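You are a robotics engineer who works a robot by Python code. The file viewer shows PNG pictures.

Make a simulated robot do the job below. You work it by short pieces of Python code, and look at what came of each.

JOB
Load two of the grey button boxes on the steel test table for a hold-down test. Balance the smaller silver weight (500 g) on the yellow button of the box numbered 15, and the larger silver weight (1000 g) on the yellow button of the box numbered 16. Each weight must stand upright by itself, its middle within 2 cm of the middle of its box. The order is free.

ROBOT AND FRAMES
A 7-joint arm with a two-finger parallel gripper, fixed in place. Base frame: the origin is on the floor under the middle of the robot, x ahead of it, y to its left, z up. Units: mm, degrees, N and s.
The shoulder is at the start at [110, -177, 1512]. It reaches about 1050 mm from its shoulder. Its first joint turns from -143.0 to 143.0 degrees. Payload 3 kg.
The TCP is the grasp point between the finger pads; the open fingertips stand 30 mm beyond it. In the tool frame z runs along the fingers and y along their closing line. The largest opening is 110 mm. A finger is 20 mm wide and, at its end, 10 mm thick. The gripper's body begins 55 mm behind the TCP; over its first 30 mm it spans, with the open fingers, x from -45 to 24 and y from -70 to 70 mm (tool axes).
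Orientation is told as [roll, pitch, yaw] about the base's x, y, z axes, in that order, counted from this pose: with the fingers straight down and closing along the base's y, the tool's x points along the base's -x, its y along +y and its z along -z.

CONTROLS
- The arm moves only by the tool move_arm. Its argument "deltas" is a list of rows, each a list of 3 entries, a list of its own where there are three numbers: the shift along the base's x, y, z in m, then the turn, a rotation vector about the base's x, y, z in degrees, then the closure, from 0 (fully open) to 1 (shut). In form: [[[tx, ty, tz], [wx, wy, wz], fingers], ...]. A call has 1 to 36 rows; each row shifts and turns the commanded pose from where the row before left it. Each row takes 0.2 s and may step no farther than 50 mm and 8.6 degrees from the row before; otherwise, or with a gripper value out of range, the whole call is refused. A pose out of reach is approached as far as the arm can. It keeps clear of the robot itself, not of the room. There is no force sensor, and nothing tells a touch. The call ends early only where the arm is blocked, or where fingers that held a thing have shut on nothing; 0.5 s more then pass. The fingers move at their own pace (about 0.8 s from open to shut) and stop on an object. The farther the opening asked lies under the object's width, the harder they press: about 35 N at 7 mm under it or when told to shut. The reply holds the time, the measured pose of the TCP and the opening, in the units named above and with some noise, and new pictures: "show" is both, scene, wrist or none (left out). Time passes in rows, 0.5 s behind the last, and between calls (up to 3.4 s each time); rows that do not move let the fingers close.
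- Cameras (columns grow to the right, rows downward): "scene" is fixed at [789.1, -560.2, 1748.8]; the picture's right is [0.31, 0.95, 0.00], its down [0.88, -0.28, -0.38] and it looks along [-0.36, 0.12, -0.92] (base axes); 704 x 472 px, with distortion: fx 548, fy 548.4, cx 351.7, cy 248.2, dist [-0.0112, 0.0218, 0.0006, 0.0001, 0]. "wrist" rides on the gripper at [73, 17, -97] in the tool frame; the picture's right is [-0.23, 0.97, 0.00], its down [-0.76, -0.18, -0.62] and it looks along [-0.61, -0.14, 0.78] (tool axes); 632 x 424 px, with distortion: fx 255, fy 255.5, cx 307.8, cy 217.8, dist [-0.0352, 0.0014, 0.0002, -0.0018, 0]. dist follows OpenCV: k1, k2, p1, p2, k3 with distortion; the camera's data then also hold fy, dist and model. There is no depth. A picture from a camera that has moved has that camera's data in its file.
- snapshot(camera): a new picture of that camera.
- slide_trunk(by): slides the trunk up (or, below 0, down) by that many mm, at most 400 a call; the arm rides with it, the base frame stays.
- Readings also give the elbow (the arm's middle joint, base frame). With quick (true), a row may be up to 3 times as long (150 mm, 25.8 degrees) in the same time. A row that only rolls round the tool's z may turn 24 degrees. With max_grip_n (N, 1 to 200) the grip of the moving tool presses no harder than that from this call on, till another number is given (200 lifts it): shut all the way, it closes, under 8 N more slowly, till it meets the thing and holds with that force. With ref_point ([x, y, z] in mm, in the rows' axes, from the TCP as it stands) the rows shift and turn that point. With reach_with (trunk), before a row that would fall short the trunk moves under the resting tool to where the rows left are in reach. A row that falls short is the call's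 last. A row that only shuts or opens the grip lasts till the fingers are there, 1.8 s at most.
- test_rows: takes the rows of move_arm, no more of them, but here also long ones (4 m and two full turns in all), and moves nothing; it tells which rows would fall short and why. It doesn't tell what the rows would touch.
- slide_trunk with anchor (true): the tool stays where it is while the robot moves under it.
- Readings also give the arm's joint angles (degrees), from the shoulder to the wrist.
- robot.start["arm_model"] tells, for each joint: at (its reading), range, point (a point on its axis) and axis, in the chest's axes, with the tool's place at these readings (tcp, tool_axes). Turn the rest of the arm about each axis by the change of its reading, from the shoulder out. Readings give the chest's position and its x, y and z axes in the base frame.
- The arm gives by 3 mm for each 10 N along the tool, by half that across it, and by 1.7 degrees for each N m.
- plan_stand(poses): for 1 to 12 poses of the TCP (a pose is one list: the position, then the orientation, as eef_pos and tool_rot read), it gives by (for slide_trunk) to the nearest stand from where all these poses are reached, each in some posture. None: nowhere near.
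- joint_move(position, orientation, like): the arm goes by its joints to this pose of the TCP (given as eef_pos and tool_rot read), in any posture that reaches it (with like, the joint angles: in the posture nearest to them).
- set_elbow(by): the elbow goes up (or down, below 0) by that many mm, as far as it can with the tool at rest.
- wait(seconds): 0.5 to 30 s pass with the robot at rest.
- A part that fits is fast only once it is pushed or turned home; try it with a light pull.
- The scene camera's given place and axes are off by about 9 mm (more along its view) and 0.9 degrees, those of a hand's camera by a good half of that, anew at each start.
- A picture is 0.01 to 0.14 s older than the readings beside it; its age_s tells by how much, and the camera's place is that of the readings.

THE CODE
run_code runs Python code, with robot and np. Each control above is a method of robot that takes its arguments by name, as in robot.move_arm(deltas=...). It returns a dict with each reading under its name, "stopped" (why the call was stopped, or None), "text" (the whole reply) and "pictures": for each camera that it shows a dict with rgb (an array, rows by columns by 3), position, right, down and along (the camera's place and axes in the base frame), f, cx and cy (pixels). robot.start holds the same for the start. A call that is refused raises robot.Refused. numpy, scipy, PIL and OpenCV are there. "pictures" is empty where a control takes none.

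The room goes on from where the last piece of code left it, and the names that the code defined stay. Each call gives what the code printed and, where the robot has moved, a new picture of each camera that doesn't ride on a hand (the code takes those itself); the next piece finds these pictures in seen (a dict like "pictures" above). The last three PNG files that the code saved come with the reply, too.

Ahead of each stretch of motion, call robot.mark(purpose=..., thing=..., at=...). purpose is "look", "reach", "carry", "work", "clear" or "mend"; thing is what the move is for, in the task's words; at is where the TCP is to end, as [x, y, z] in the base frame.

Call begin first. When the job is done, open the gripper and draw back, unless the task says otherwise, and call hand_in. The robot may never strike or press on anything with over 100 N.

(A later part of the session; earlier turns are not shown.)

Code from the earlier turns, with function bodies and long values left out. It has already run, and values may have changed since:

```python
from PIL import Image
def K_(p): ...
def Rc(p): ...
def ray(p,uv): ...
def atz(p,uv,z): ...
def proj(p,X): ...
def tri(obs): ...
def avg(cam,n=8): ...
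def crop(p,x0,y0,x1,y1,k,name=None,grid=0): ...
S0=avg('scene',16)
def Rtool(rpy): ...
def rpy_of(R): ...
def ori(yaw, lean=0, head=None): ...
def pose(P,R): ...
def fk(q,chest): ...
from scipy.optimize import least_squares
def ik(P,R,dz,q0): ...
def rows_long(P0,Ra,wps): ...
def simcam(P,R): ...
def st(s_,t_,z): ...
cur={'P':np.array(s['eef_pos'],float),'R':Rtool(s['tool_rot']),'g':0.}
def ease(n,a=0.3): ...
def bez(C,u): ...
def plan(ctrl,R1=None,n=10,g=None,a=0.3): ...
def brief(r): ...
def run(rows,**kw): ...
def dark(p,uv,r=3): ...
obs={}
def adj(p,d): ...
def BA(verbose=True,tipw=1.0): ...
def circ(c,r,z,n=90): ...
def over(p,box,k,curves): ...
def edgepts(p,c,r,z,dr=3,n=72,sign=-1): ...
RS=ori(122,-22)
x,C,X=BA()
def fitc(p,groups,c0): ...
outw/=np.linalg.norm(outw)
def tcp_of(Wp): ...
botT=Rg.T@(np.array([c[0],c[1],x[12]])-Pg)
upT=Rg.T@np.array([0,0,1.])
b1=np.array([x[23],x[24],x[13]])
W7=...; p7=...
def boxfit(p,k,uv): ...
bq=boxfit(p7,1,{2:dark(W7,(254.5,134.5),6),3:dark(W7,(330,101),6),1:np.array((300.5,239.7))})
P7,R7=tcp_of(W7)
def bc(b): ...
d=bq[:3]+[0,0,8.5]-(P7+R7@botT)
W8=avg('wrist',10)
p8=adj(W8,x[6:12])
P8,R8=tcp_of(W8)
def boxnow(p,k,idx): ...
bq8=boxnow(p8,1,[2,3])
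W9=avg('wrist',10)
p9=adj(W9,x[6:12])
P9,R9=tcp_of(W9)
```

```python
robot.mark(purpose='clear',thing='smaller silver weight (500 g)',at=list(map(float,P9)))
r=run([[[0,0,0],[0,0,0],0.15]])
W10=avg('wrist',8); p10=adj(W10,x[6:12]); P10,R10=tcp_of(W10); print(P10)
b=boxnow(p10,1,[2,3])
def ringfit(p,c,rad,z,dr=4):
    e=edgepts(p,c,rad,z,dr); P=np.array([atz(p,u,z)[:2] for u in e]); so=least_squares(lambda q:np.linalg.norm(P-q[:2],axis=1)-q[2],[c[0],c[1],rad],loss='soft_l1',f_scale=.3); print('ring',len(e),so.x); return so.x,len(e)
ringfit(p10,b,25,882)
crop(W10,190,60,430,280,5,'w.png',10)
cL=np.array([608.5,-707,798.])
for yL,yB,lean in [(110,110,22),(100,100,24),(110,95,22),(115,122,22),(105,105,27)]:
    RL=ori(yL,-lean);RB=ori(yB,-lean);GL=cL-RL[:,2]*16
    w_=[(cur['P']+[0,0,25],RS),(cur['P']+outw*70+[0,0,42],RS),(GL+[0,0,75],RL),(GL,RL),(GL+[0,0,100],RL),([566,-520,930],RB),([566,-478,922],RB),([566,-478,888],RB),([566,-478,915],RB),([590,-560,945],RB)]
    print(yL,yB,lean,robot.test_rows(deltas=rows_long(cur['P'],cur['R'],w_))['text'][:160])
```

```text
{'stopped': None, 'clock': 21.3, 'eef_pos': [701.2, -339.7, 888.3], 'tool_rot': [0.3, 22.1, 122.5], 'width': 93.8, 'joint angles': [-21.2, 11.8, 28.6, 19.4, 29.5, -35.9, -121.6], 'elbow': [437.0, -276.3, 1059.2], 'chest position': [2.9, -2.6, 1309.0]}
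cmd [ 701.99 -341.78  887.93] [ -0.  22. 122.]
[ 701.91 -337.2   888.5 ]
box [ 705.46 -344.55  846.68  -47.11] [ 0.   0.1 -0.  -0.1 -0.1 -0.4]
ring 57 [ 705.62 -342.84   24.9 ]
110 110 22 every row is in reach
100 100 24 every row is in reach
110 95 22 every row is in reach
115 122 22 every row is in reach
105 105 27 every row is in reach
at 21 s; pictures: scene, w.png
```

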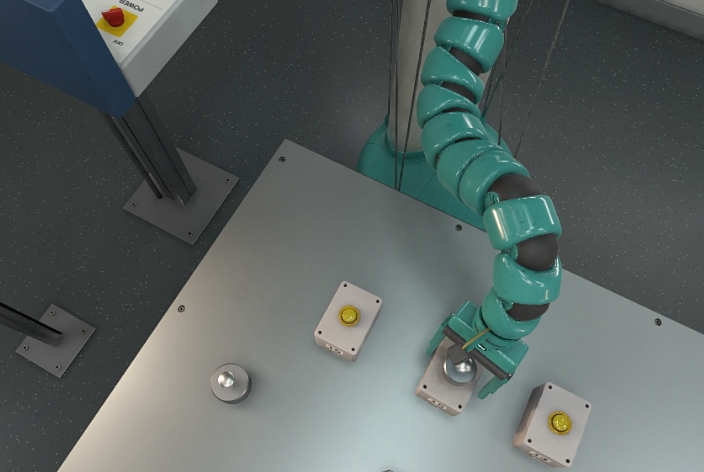

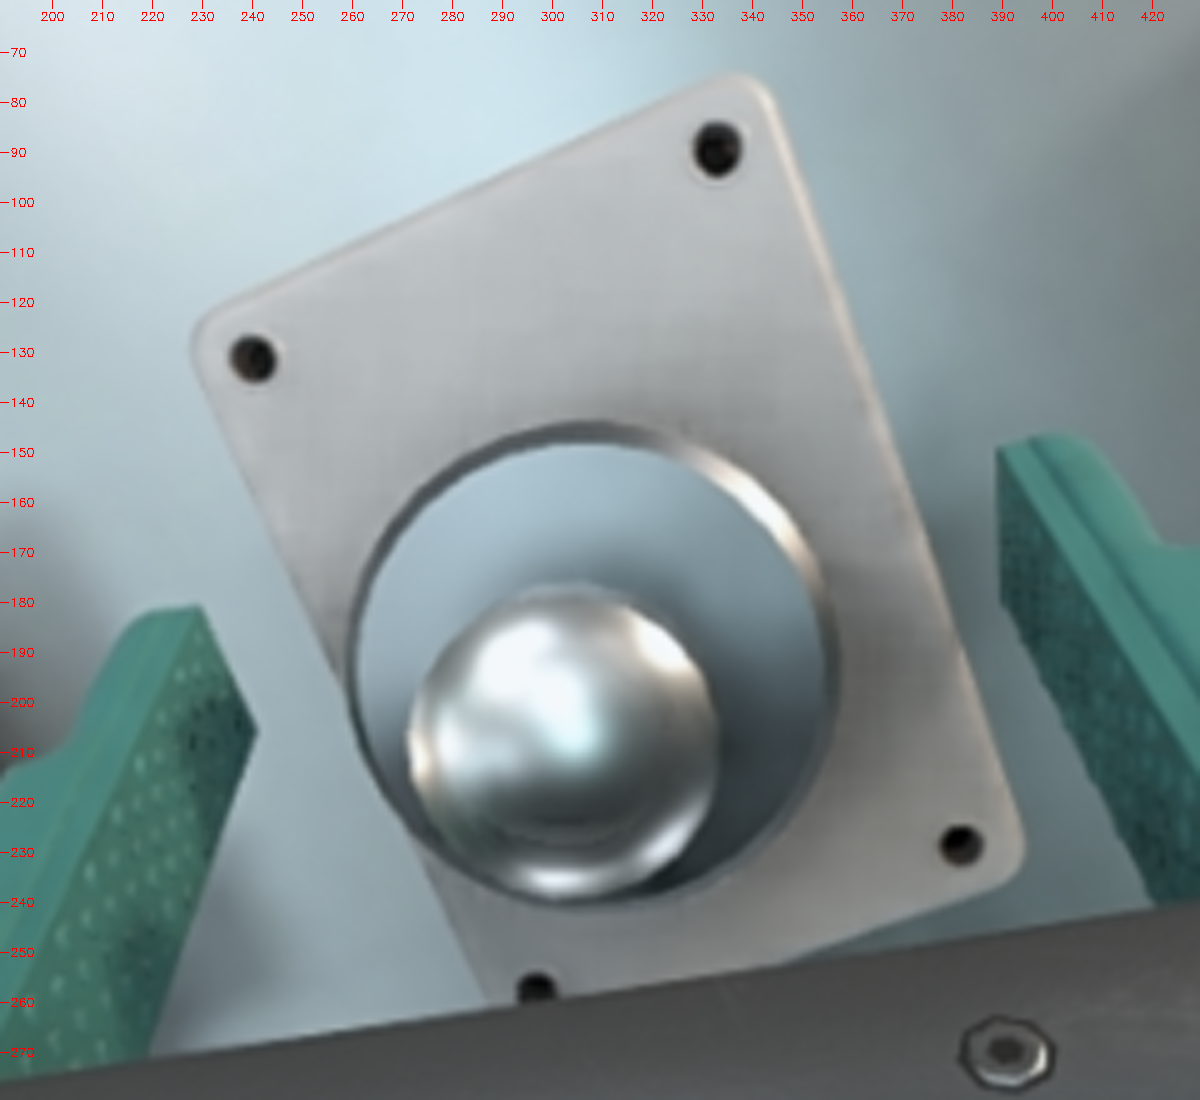

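```python
Sx=avg('scene',4); print('large weight unchanged',np.abs(Sx['rgb']-S0['rgb'])[360:408,206:255].mean())
RL=ori(110,-22); dL=RL[:,2]; GL=cL-dL*16
Pc=cur['P']+outw*68+[0,0,48]
rows1=plan([cur['P']+outw*6+[0,0,38],Pc],n=6)
sv=dict(cur); cur['P']=Pc
Pp=GL+[-2,5,62]-np.array([1,3,1])
rows2=plan([[670,-560,945],Pp+[-8,40,50],Pp],RL,n=14,g=0.1); cur.update(sv)
t=robot.test_rows(deltas=rows1+rows2)['text'];print(t,max(np.linalg.norm(q[0]) for q in rows2))
P=Pc.copy()
for d,_,_ in rows2:
    P=P+np.array(d)*1000; v=P+dL*30-cL; print(P.round(0),round(v@RL[:,1],1),round(np.hypot(*v[:2]),1),round(P[2]-31.6,1))
if t.startswith('every'):
    robot.mark(purpose='clear',thing='smaller silver weight (500 g)',at=list(map(float,Pc)))
    r=run(rows1)
    if r['stopped'] is None:
        robot.mark(purpose='reach',thing='larger silver weight (1000 g)',at=list(map(float,GL)))
        r=run(rows2)
    W11=avg('wrist',8); p11=adj(W11,x[6:12]); P11,R11=tcp_of(W11); print(P11)
    Image.fromarray(over(p11,(180,60,460,290),5,[(circ(cL,32,813),(255,0,0))])).save('w.png')
```

```text
large weight unchanged 0.7029478458049887
every row is in reach 0.035278418864423226
[ 736. -403.  936.] -224.0 321.3 904.5
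[ 731. -415.  937.] -215.4 308.7 905.1
[ 723. -434.  937.] -200.8 287.7 905.8
[ 710. -461.  938.] -180.0 258.3 906.4
[ 695. -492.  938.] -154.8 223.2 906.1
[ 679. -524.  936.] -129.1 188.0 904.6
[ 663. -555.  933.] -103.2 152.9 901.8
[ 647. -586.  929.] -77.3 118.2 897.1
[ 631. -617.  922.] -51.9 83.9 890.1
[ 616. -647.  911.] -27.9 50.9 879.6
[ 607. -671.  898.] -10.6 25.1 866.8
[ 603. -688.  886.] -1.5 8.7 854.4
[ 603. -697.  877.] 1.6 1.6 845.4
[ 603. -699.  874.] 2.1 3.2 842.2
{'stopped': None, 'clock': 22.8, 'eef_pos': [738.0, -396.4, 935.9], 'tool_rot': [0.2, 21.9, 122.3], 'width': 93.8, 'joint angles': [-23.3, 17.3, 28.8, 13.7, 19.2, -33.8, -137.7], 'elbow': [479.4, -268.6, 1110.7], 'chest position': [3.3, -2.4, 1309.4]}
cmd [ 738.02 -399.44  935.93] [ -0.  22. 122.]
{'stopped': None, 'clock': 26.4, 'eef_pos': [603.4, -697.8, 873.9], 'tool_rot': [0.1, 22.2, 110.3], 'width': 98.8, 'joint angles': [8.6, 22.2, 23.1, 5.4, 9.4, -24.6, -160.6], 'elbow': [439.1, -439.4, 1112.5], 'chest position': [2.8, -2.2, 1306.8]}
cmd [ 603.45 -699.37  873.83] [ -0.  22. 110.]
[ 604.2  -696.59  874.39]
at 26 s; pictures: scene, w.png
```

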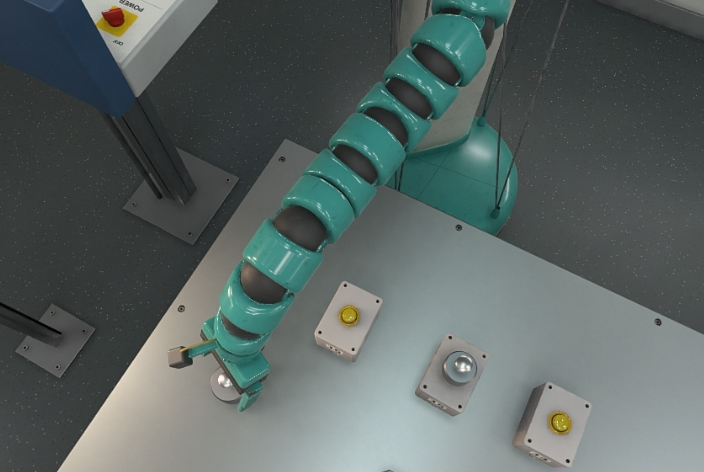

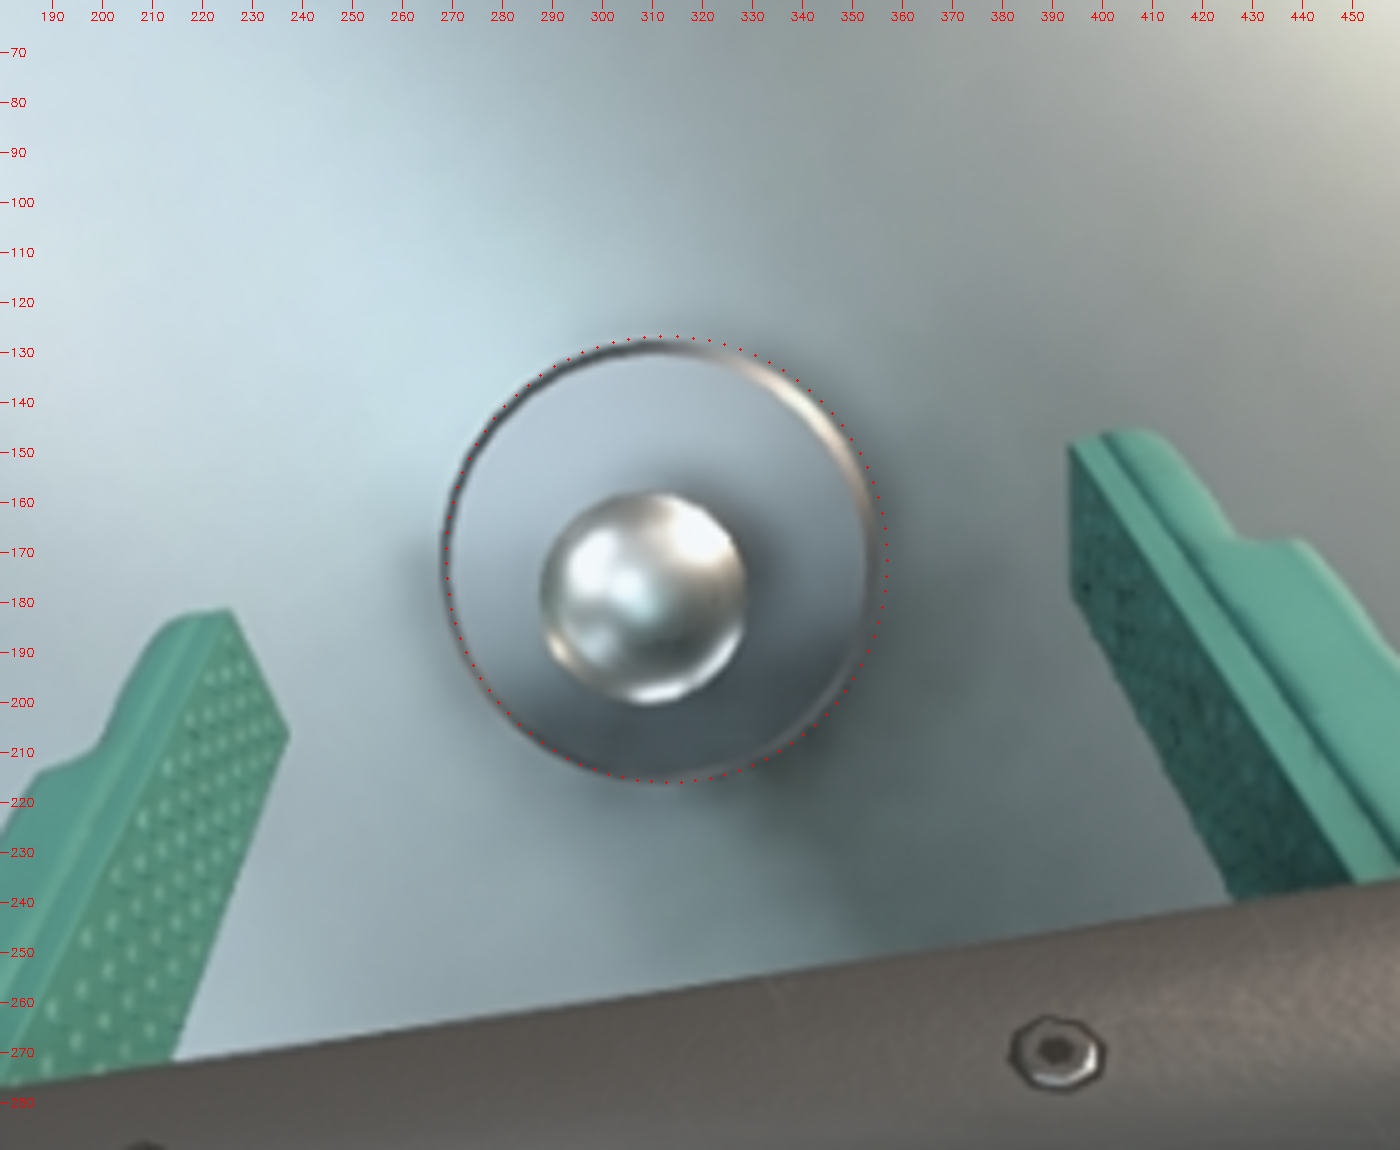

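```python
c=atz(p11,(311.7,171.6),812); cL=np.array([c[0],c[1],798.]); GL=cL-dL*16
off=P11-cur['P']; print(c,GL,off)
robot.mark(purpose='reach',thing='larger silver weight (1000 g)',at=list(map(float,GL)))
r=run(plan([GL-off],n=6,g=0.18))
W12=avg('wrist',3); p12=adj(W12,x[6:12]); print(tcp_of(W12)[0])
q,n=ringfit(p12,cL,31,813)
if r['stopped'] is None and n>20 and np.linalg.norm(q[:2]-cL[:2])<3:
    r=run([[[0,0,0],[0,0,0],1.0]])
W13=avg('wrist',8); p13=adj(W13,x[6:12]); print(tcp_of(W13)[0])
Image.fromarray(over(p13,(200,100,430,280),6,[(circ(cL,32,812),(255,0,0))])).save('w.png')
```

```text
[ 609.18 -708.08  812.  ] [ 607.13 -702.45  812.83] [0.75 2.78 0.55]
{'stopped': None, 'clock': 28.6, 'eef_pos': [605.1, -703.4, 811.7], 'tool_rot': [0.1, 22.0, 110.1], 'width': 90.2, 'joint angles': [18.7, 23.7, 15.9, 1.5, 1.6, -19.6, -157.9], 'elbow': [445.8, -455.6, 1098.7], 'chest position': [2.8, -2.3, 1306.8]}
cmd [ 606.38 -705.23  812.28] [ -0.  22. 110.]
[ 606.58 -702.42  812.84]
ring 40 [ 607.97 -706.65   31.44]
{'stopped': None, 'clock': 30.0, 'eef_pos': [607.3, -703.2, 814.1], 'tool_rot': [0.2, 22.0, 110.2], 'width': 63.5, 'joint angles': [19.2, 23.7, 15.5, 1.4, 1.2, -19.7, -157.7], 'elbow': [448.7, -454.8, 1098.1], 'chest position': [2.7, -2.2, 1306.8]}
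cmd [ 606.38 -705.23  812.28] [ -0.  22. 110.]
[ 607.45 -702.58  813.71]
at 30 s; pictures: scene, w.png
```

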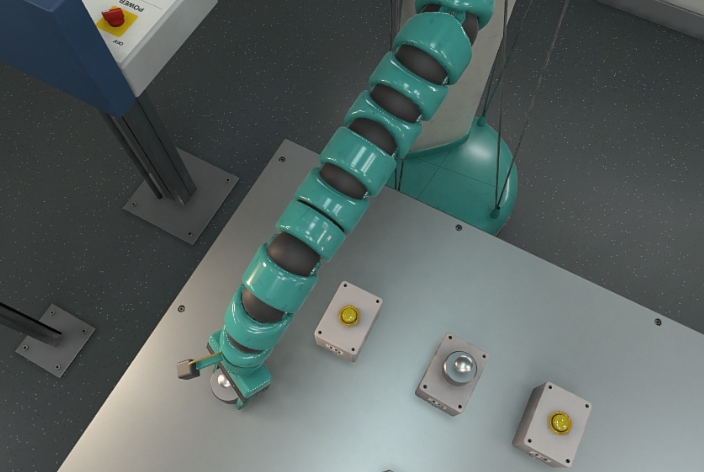

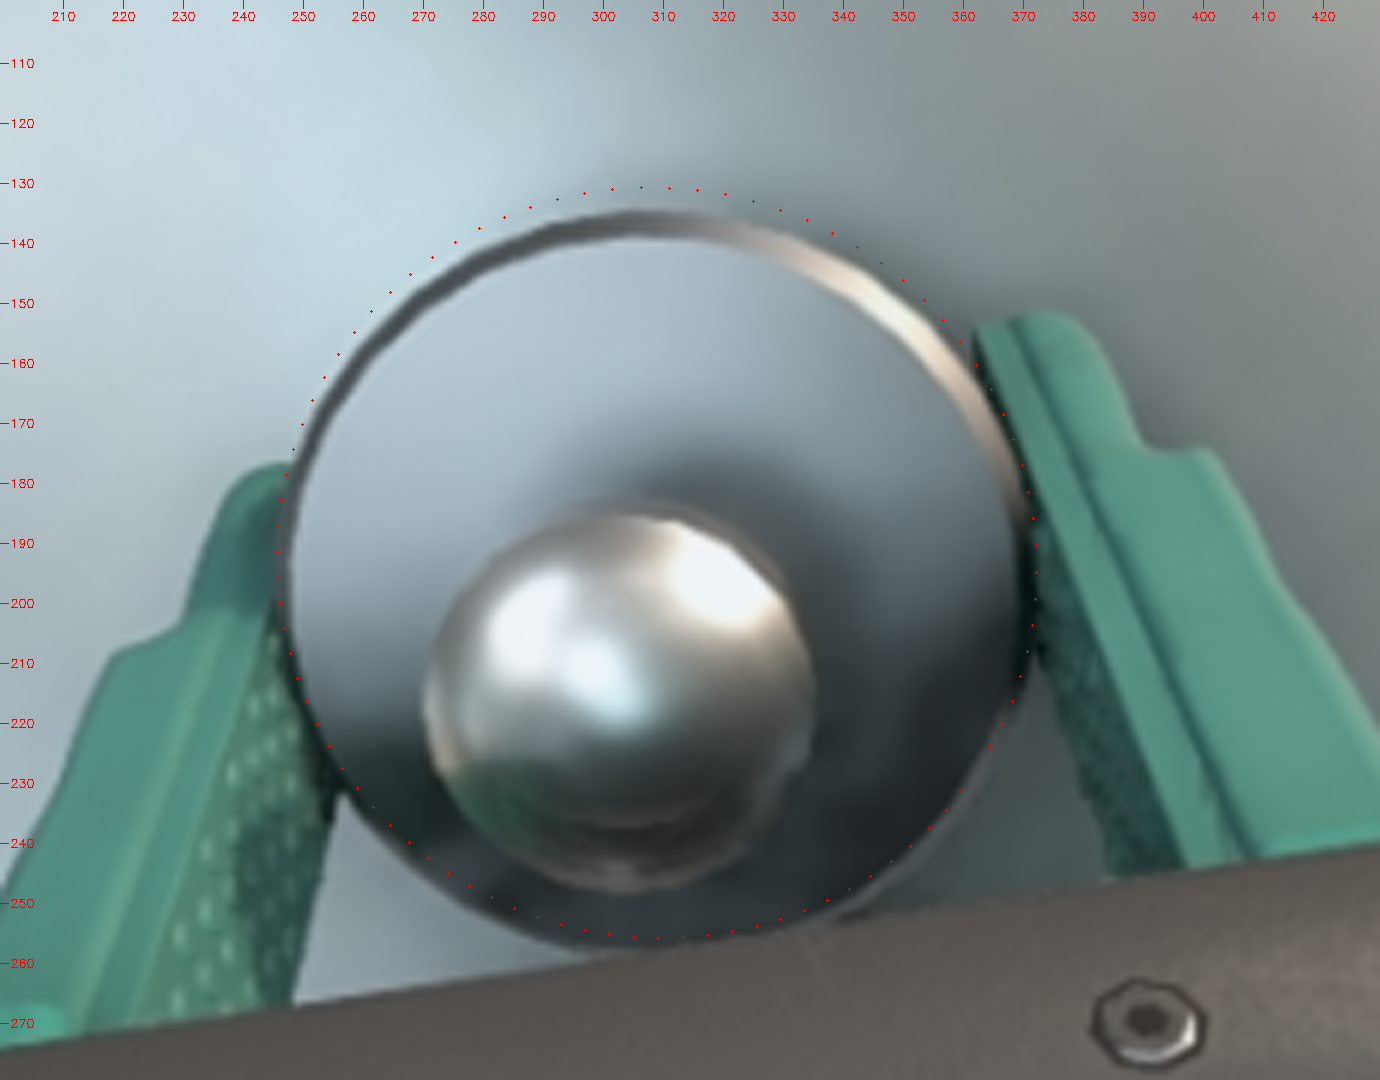

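```python
Pg,Rg=tcp_of(W13); c=atz(p13,(308.5,196.6),812); botT=Rg.T@(np.array([c[0],c[1],x[12]])-Pg); upT=Rg.T@np.array([0,0,1.]); print(c,botT,rpy_of(Rg))
b0=np.array([x[20],x[21],x[13]])
off=np.array([.7,3.,-1])
Pa=b0+[0,0,36]-RL@botT
rows=plan([cur['P']+[0,0,120],cur['P']+[-5,30,128],Pa-off+[10,-60,12],Pa-off],RL,n=16)
P=cur['P']+off
for d,_,_ in rows:
    P=P+np.array(d)*1000; v=P+RL@botT-b0; print(round(np.hypot(*v[:2])),round(v[2]),end=' | ')
t=robot.test_rows(deltas=rows+[[[0,0,-.032],[0,0,0],1.]])['text'];print(t)
if t.startswith('every'):
    robot.mark(purpose='carry',thing='larger silver weight (1000 g)',at=list(map(float,Pa-[0,0,29])))
    r=run(rows)
    W14=avg('wrist',10); p14=adj(W14,x[6:12]); P14,R14=tcp_of(W14); print(P14,rpy_of(R14))
    bq=boxnow(p14,0,[2,3]); print('bottom rel box',P14+R14@botT-bq[:3],R14@upT*57.3)
    Image.fromarray(over(p14,(180,40,460,290),5,[(circ(X[f'b0s{i}'],3,x[13],16),(255,0,0)) for i in range(4)]+[(circ(P14+R14@botT,32,(P14+R14@botT)[2]+812-x[12]),(0,0,255))])).save('w.png')
```

```text
[ 608.98 -708.6   812.  ] [-9.09  0.51 38.75] [  0.17  22.12 110.05]
227 -72 | 227 -63 | 226 -49 | 224 -29 | 218 -4 | 203 19 | 180 34 | 154 42 | 126 45 | 99 45 | 71 44 | 46 42 | 26 40 | 11 38 | 3 37 | 0 36 | every row is in reach
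{'stopped': None, 'clock': 33.8, 'eef_pos': [565.5, -479.4, 924.2], 'tool_rot': [0.2, 21.8, 110.2], 'width': 63.5, 'joint angles': [9.9, 9.4, 32.2, 27.4, 50.7, -39.7, -112.0], 'elbow': [330.0, -408.3, 1080.2], 'chest position': [3.6, -3.9, 1305.2]}
cmd [ 565.96 -482.19  923.21] [ -0.  22. 110.]
[ 566.76 -478.85  924.1 ] [  0.09  21.82 110.04]
box [ 568.19 -484.84  846.39  -44.14] [-0.1 -0.   0.1  0.  -0.2  0.2]
bottom rel box [ 0.08  0.2  38.36] [ 0.04 -0.31 57.3 ]
at 34 s; pictures: scene, w.png
```

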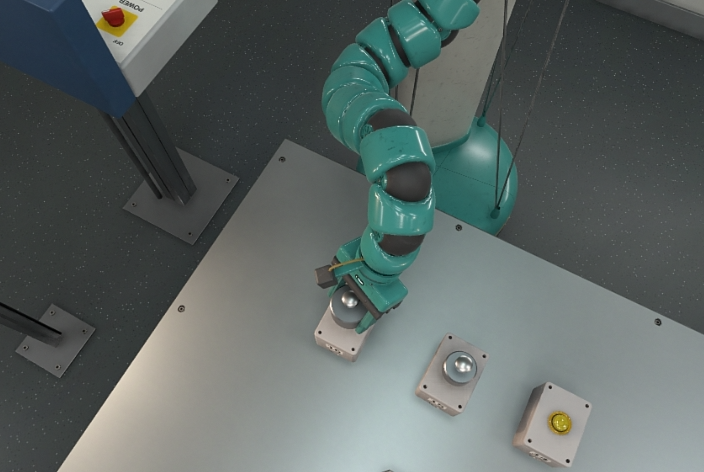

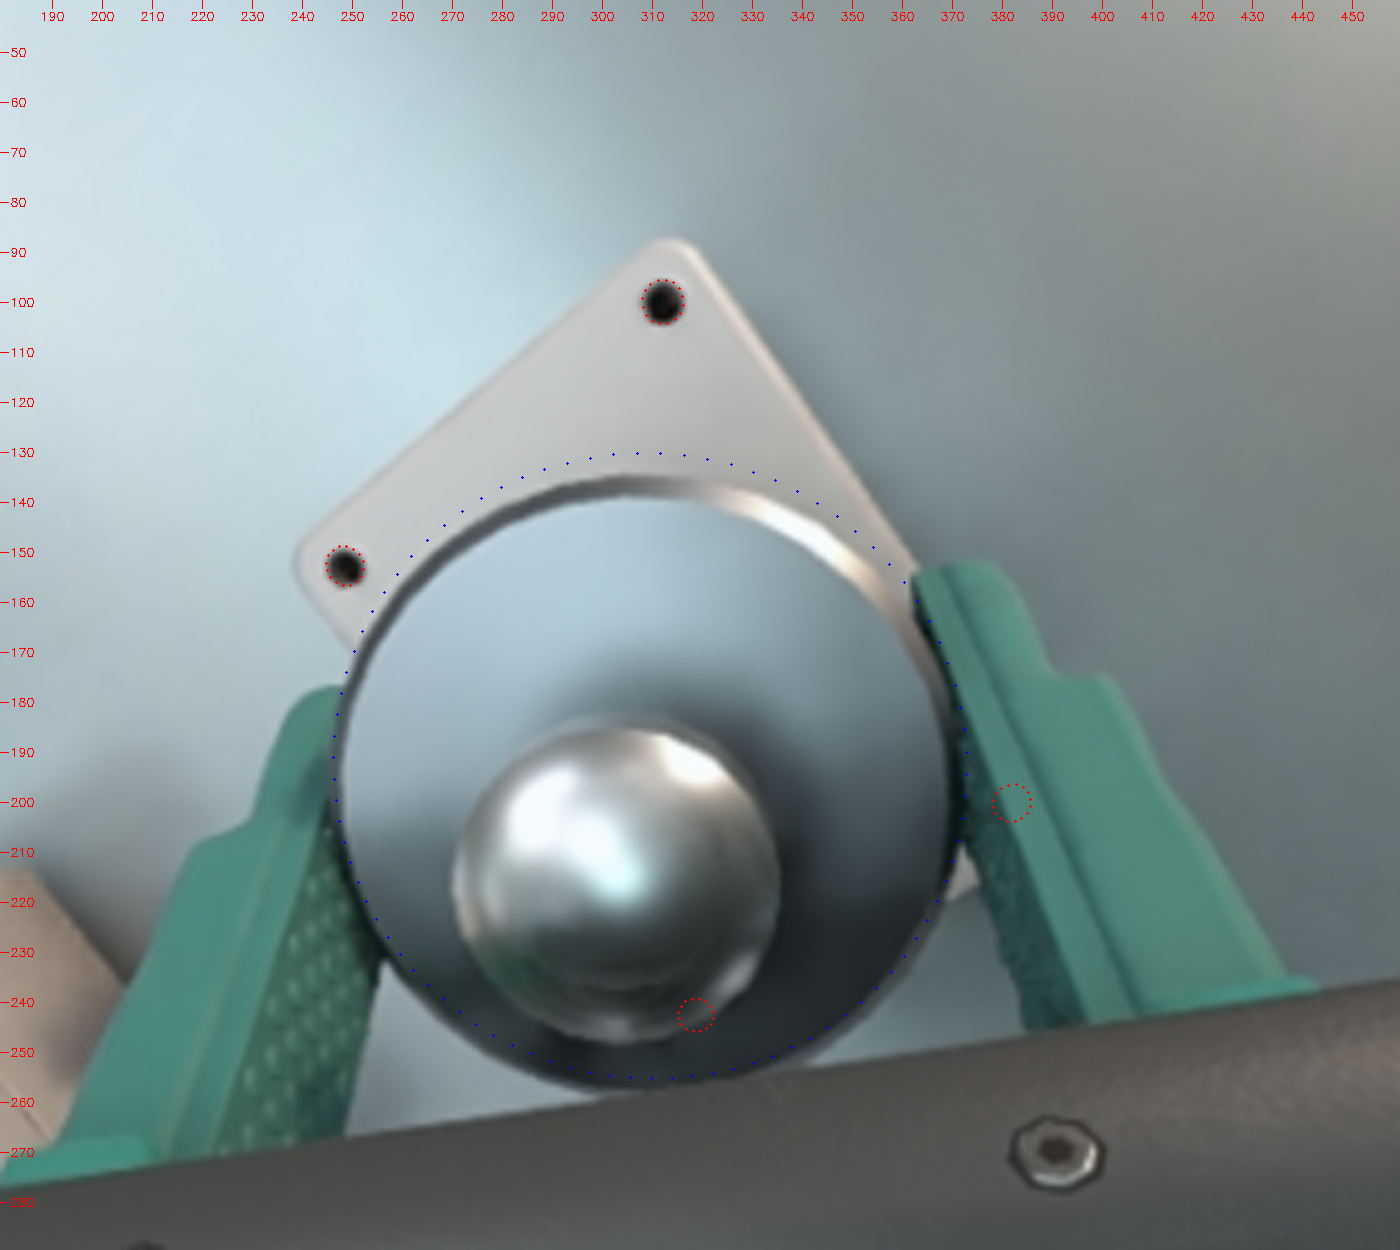

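```python
q=fitc(p13,[([(307,134.3),(245.5,194),(371.8,195),(297,258),(278,251.5),(345,250),(262,152.5)],None,32)],[609,-707,812])
botT=Rg.T@(np.array([q[0],q[1],x[12]])-Pg)
d=bq[:3]+[0,0,5]-(P14+R14@botT); print(d)
assert np.hypot(*d[:2])<4
robot.mark(purpose='carry',thing='larger silver weight (1000 g)',at=list(map(float,P14+d)))
fr=np.array([.08,.2,.24,.2,.12,.08,.05,.03])
r=run([[list(map(float,d*f/1000)),[0,0,0],1.] for f in fr])
W15=avg('wrist',10); p15=adj(W15,x[6:12]); P15,R15=tcp_of(W15); print(P15,rpy_of(R15),'moved',P15-P14)
b=boxnow(p15,0,[2,3]); print('bottom rel box',P15+R15@botT-b[:3],R15@upT*57.3)
Image.fromarray(np.hstack([crop(W14,210,60,410,270,4,None,10),crop(W15,210,60,410,270,4,None,10)])).save('w.png')
```

```text
fit [ 608.99 -706.51  813.44] [-0.  -0.2 -0.3 -0.2  0.1  0.4  0.3]
[ -0.09  -2.28 -33.38]
{'stopped': None, 'clock': 35.4, 'eef_pos': [563.9, -480.8, 893.0], 'tool_rot': [0.2, 21.8, 110.2], 'width': 63.5, 'joint angles': [9.7, 8.3, 30.0, 26.9, 44.7, -38.6, -113.8], 'elbow': [322.3, -399.9, 1054.9], 'chest position': [1.8, -3.0, 1308.2]}
cmd [ 565.88 -484.47  889.84] [ -0.  22. 110.]
[ 565.89 -480.99  893.33] [  0.12  21.94 110.06] moved [ -0.87  -2.15 -30.77]
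box [ 568.11 -485.63  846.92  -44.21] [ 0.  0. -0. -0.  0. -0.]
bottom rel box [-0.69  0.84  7.08] [ 0.02 -0.19 57.3 ]
at 35 s; pictures: scene, w.png
```

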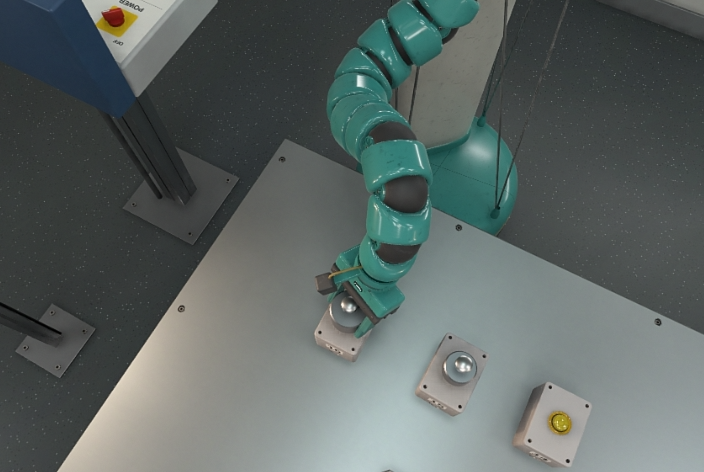

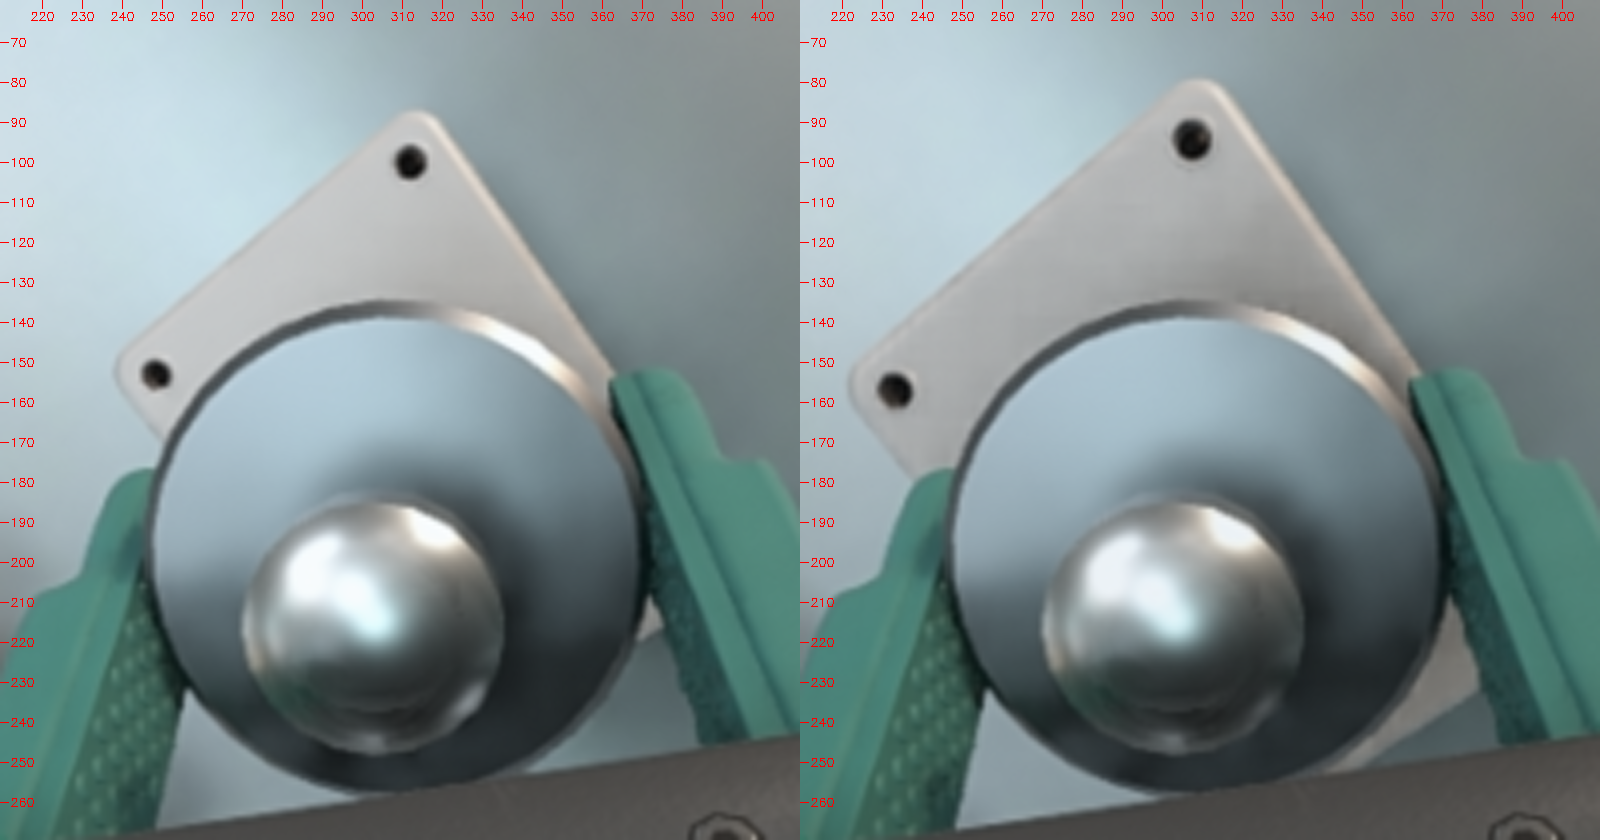

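```python
robot.mark(purpose='clear',thing='larger silver weight (1000 g)',at=list(map(float,P15)))
r=run([[[0,0,0],[0,0,0],0.0]])
W16=avg('wrist',8); p16=adj(W16,x[6:12]); P16,R16=tcp_of(W16); print(P16)
b=boxnow(p16,0,[2,3]); ringfit(p16,b,31,893.5)
crop(W16,190,60,430,280,5,'w.png',10)
outL=np.array([dL[0],dL[1],0]);outL/=np.linalg.norm(outL)
for o,u in [(110,100),(110,85),(110,70)]:
    Pc=cur['P']+outL*o+[0,0,u]
    rows=plan([cur['P']+outL*8+[0,0,42],Pc],n=9)
    t=robot.test_rows(deltas=rows)['text'];print(o,u,t[:200])
    if t.startswith('every'): break
print([(round(v@outL),round(v[2])) for v in np.cumsum([q[0] for q in rows],0)*1000])
```

```text
{'stopped': None, 'clock': 36.4, 'eef_pos': [565.6, -482.2, 890.4], 'tool_rot': [0.3, 21.8, 110.3], 'width': 109.8, 'joint angles': [9.3, 8.3, 30.1, 26.6, 44.5, -38.4, -114.1], 'elbow': [325.3, -397.3, 1050.4], 'chest position': [1.5, -2.9, 1307.4]}
cmd [ 565.88 -484.47  889.84] [ -0.  22. 110.]
[ 565.77 -481.79  891.59]
box [ 567.64 -485.18  847.54  -44.19] [ 0.  -0.  -0.   0.   0.2  0. ]
ring 41 [ 566.91 -484.89   31.17]
110 100 every row is in reach
[(1, 4), (6, 17), (20, 34), (37, 51), (56, 66), (76, 79), (95, 91), (106, 98), (110, 100)]
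at 36 s; pictures: scene, w.png
```

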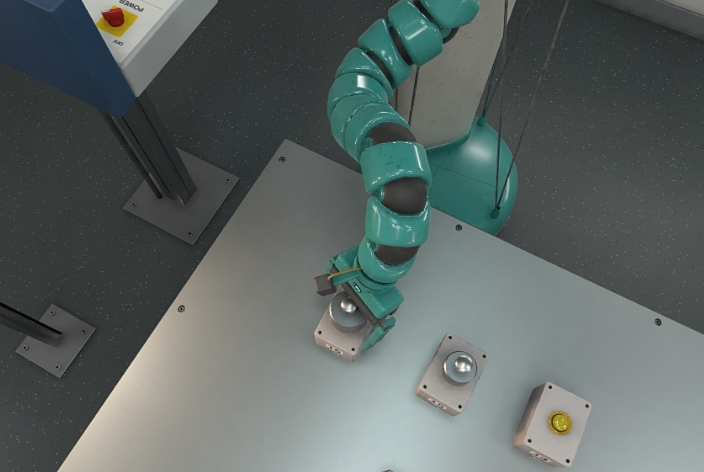

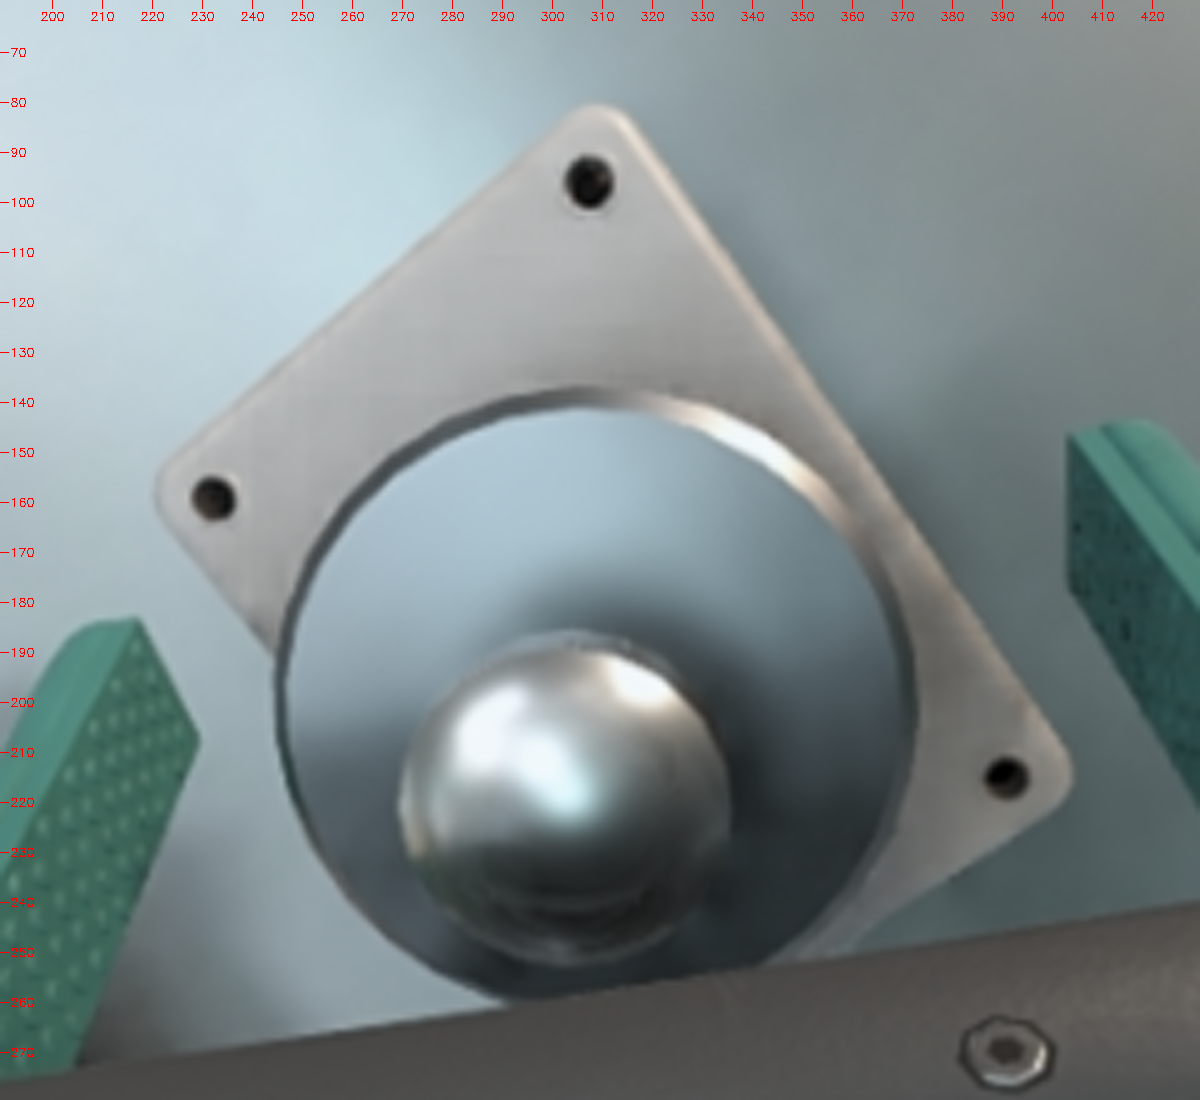

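```python
Pc=np.array([555,-665,990.])
rows=plan([cur['P']+outL*6+[0,0,40],cur['P']+outL*70+[0,0,85],cur['P']+outL*140+[0,0,100],Pc],ori(105,-22),n=12)
t=robot.test_rows(deltas=rows)['text'];print(t[:200])
V=np.cumsum([q[0] for q in rows],0)*1000
print([(round(v@outL),round(v@RL[:,1]),round(v[2])) for v in V])
ok=all(abs(v@RL[:,1])<8 or v@outL>70 for v in V)
if t.startswith('every') and ok:
    robot.mark(purpose='clear',thing='larger silver weight (1000 g)',at=list(map(float,Pc)))
    r=run(rows)
SF=adj(avg('scene',8),x[:6])
print({n:float(np.abs(dark(SF,o['S0'])-o['S0']).max().round(1)) for n,o in obs.items() if n[0]=='b'})
Image.fromarray(over(SF,(290,260,610,472),5,[(circ(b0,32,893,40),(255,0,0)),(circ(b0,13,920,20),(255,0,0)),(circ(b1,26,882,40),(255,0,0)),(circ(b1,13,909,20),(255,0,0))])).save('f.png')
```

```text
every row is in reach
[(1, 0, 4), (5, 0, 15), (16, 0, 30), (35, 1, 49), (57, 2, 64), (81, 6, 77), (106, 13, 87), (130, 25, 95), (149, 42, 99), (160, 58, 100), (165, 68, 100), (166, 72, 100)]
{'stopped': None, 'clock': 39.1, 'eef_pos': [554.8, -661.7, 991.4], 'tool_rot': [0.3, 22.0, 105.4], 'width': 109.8, 'joint angles': [8.4, 17.1, 31.0, 16.9, 28.6, -36.8, -146.4], 'elbow': [371.0, -444.7, 1130.5], 'chest position': [1.6, -3.4, 1305.8]}
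cmd [ 555. -665.  990.] [ -0.  22. 105.]
{'b0s0': 0.1, 'b0s1': 0.1, 'b0s2': 0.0, 'b0s3': 0.0, 'b1s0': 0.1, 'b1s1': 0.0, 'b1s2': 0.0, 'b1s3': 0.0, 'b2s0': 0.1, 'b2s1': 0.1, 'b2s2': 0.0, 'b2s3': 0.0}
at 39 s; pictures: scene, f.png
```

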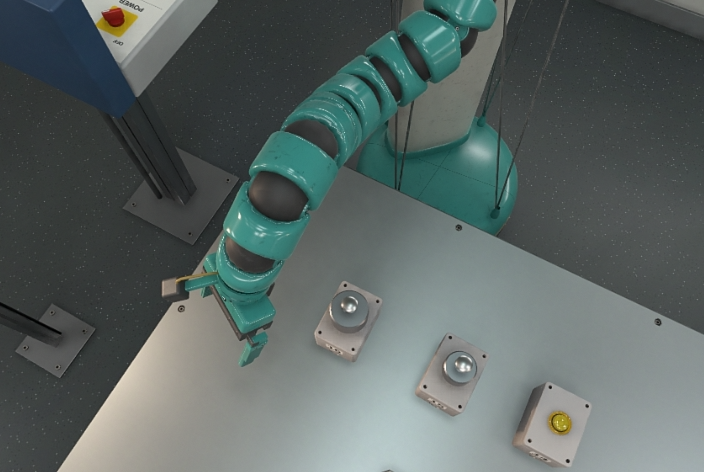

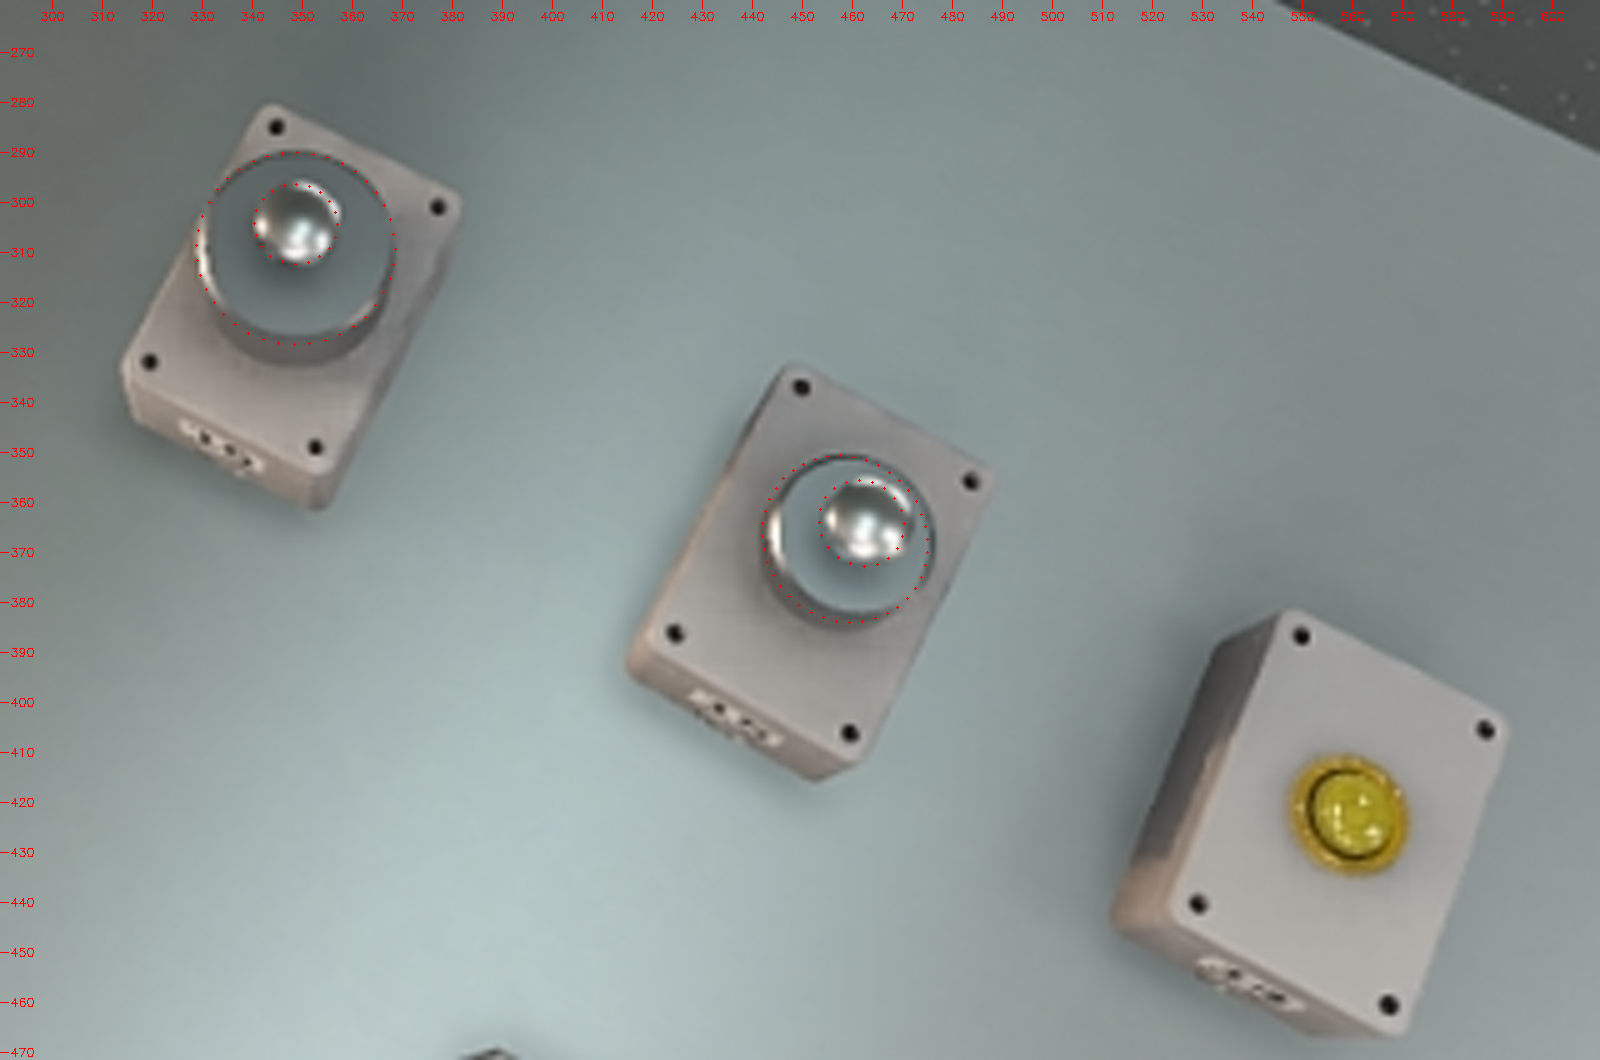

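Request:
hand_in()

```text
Handed in.
```

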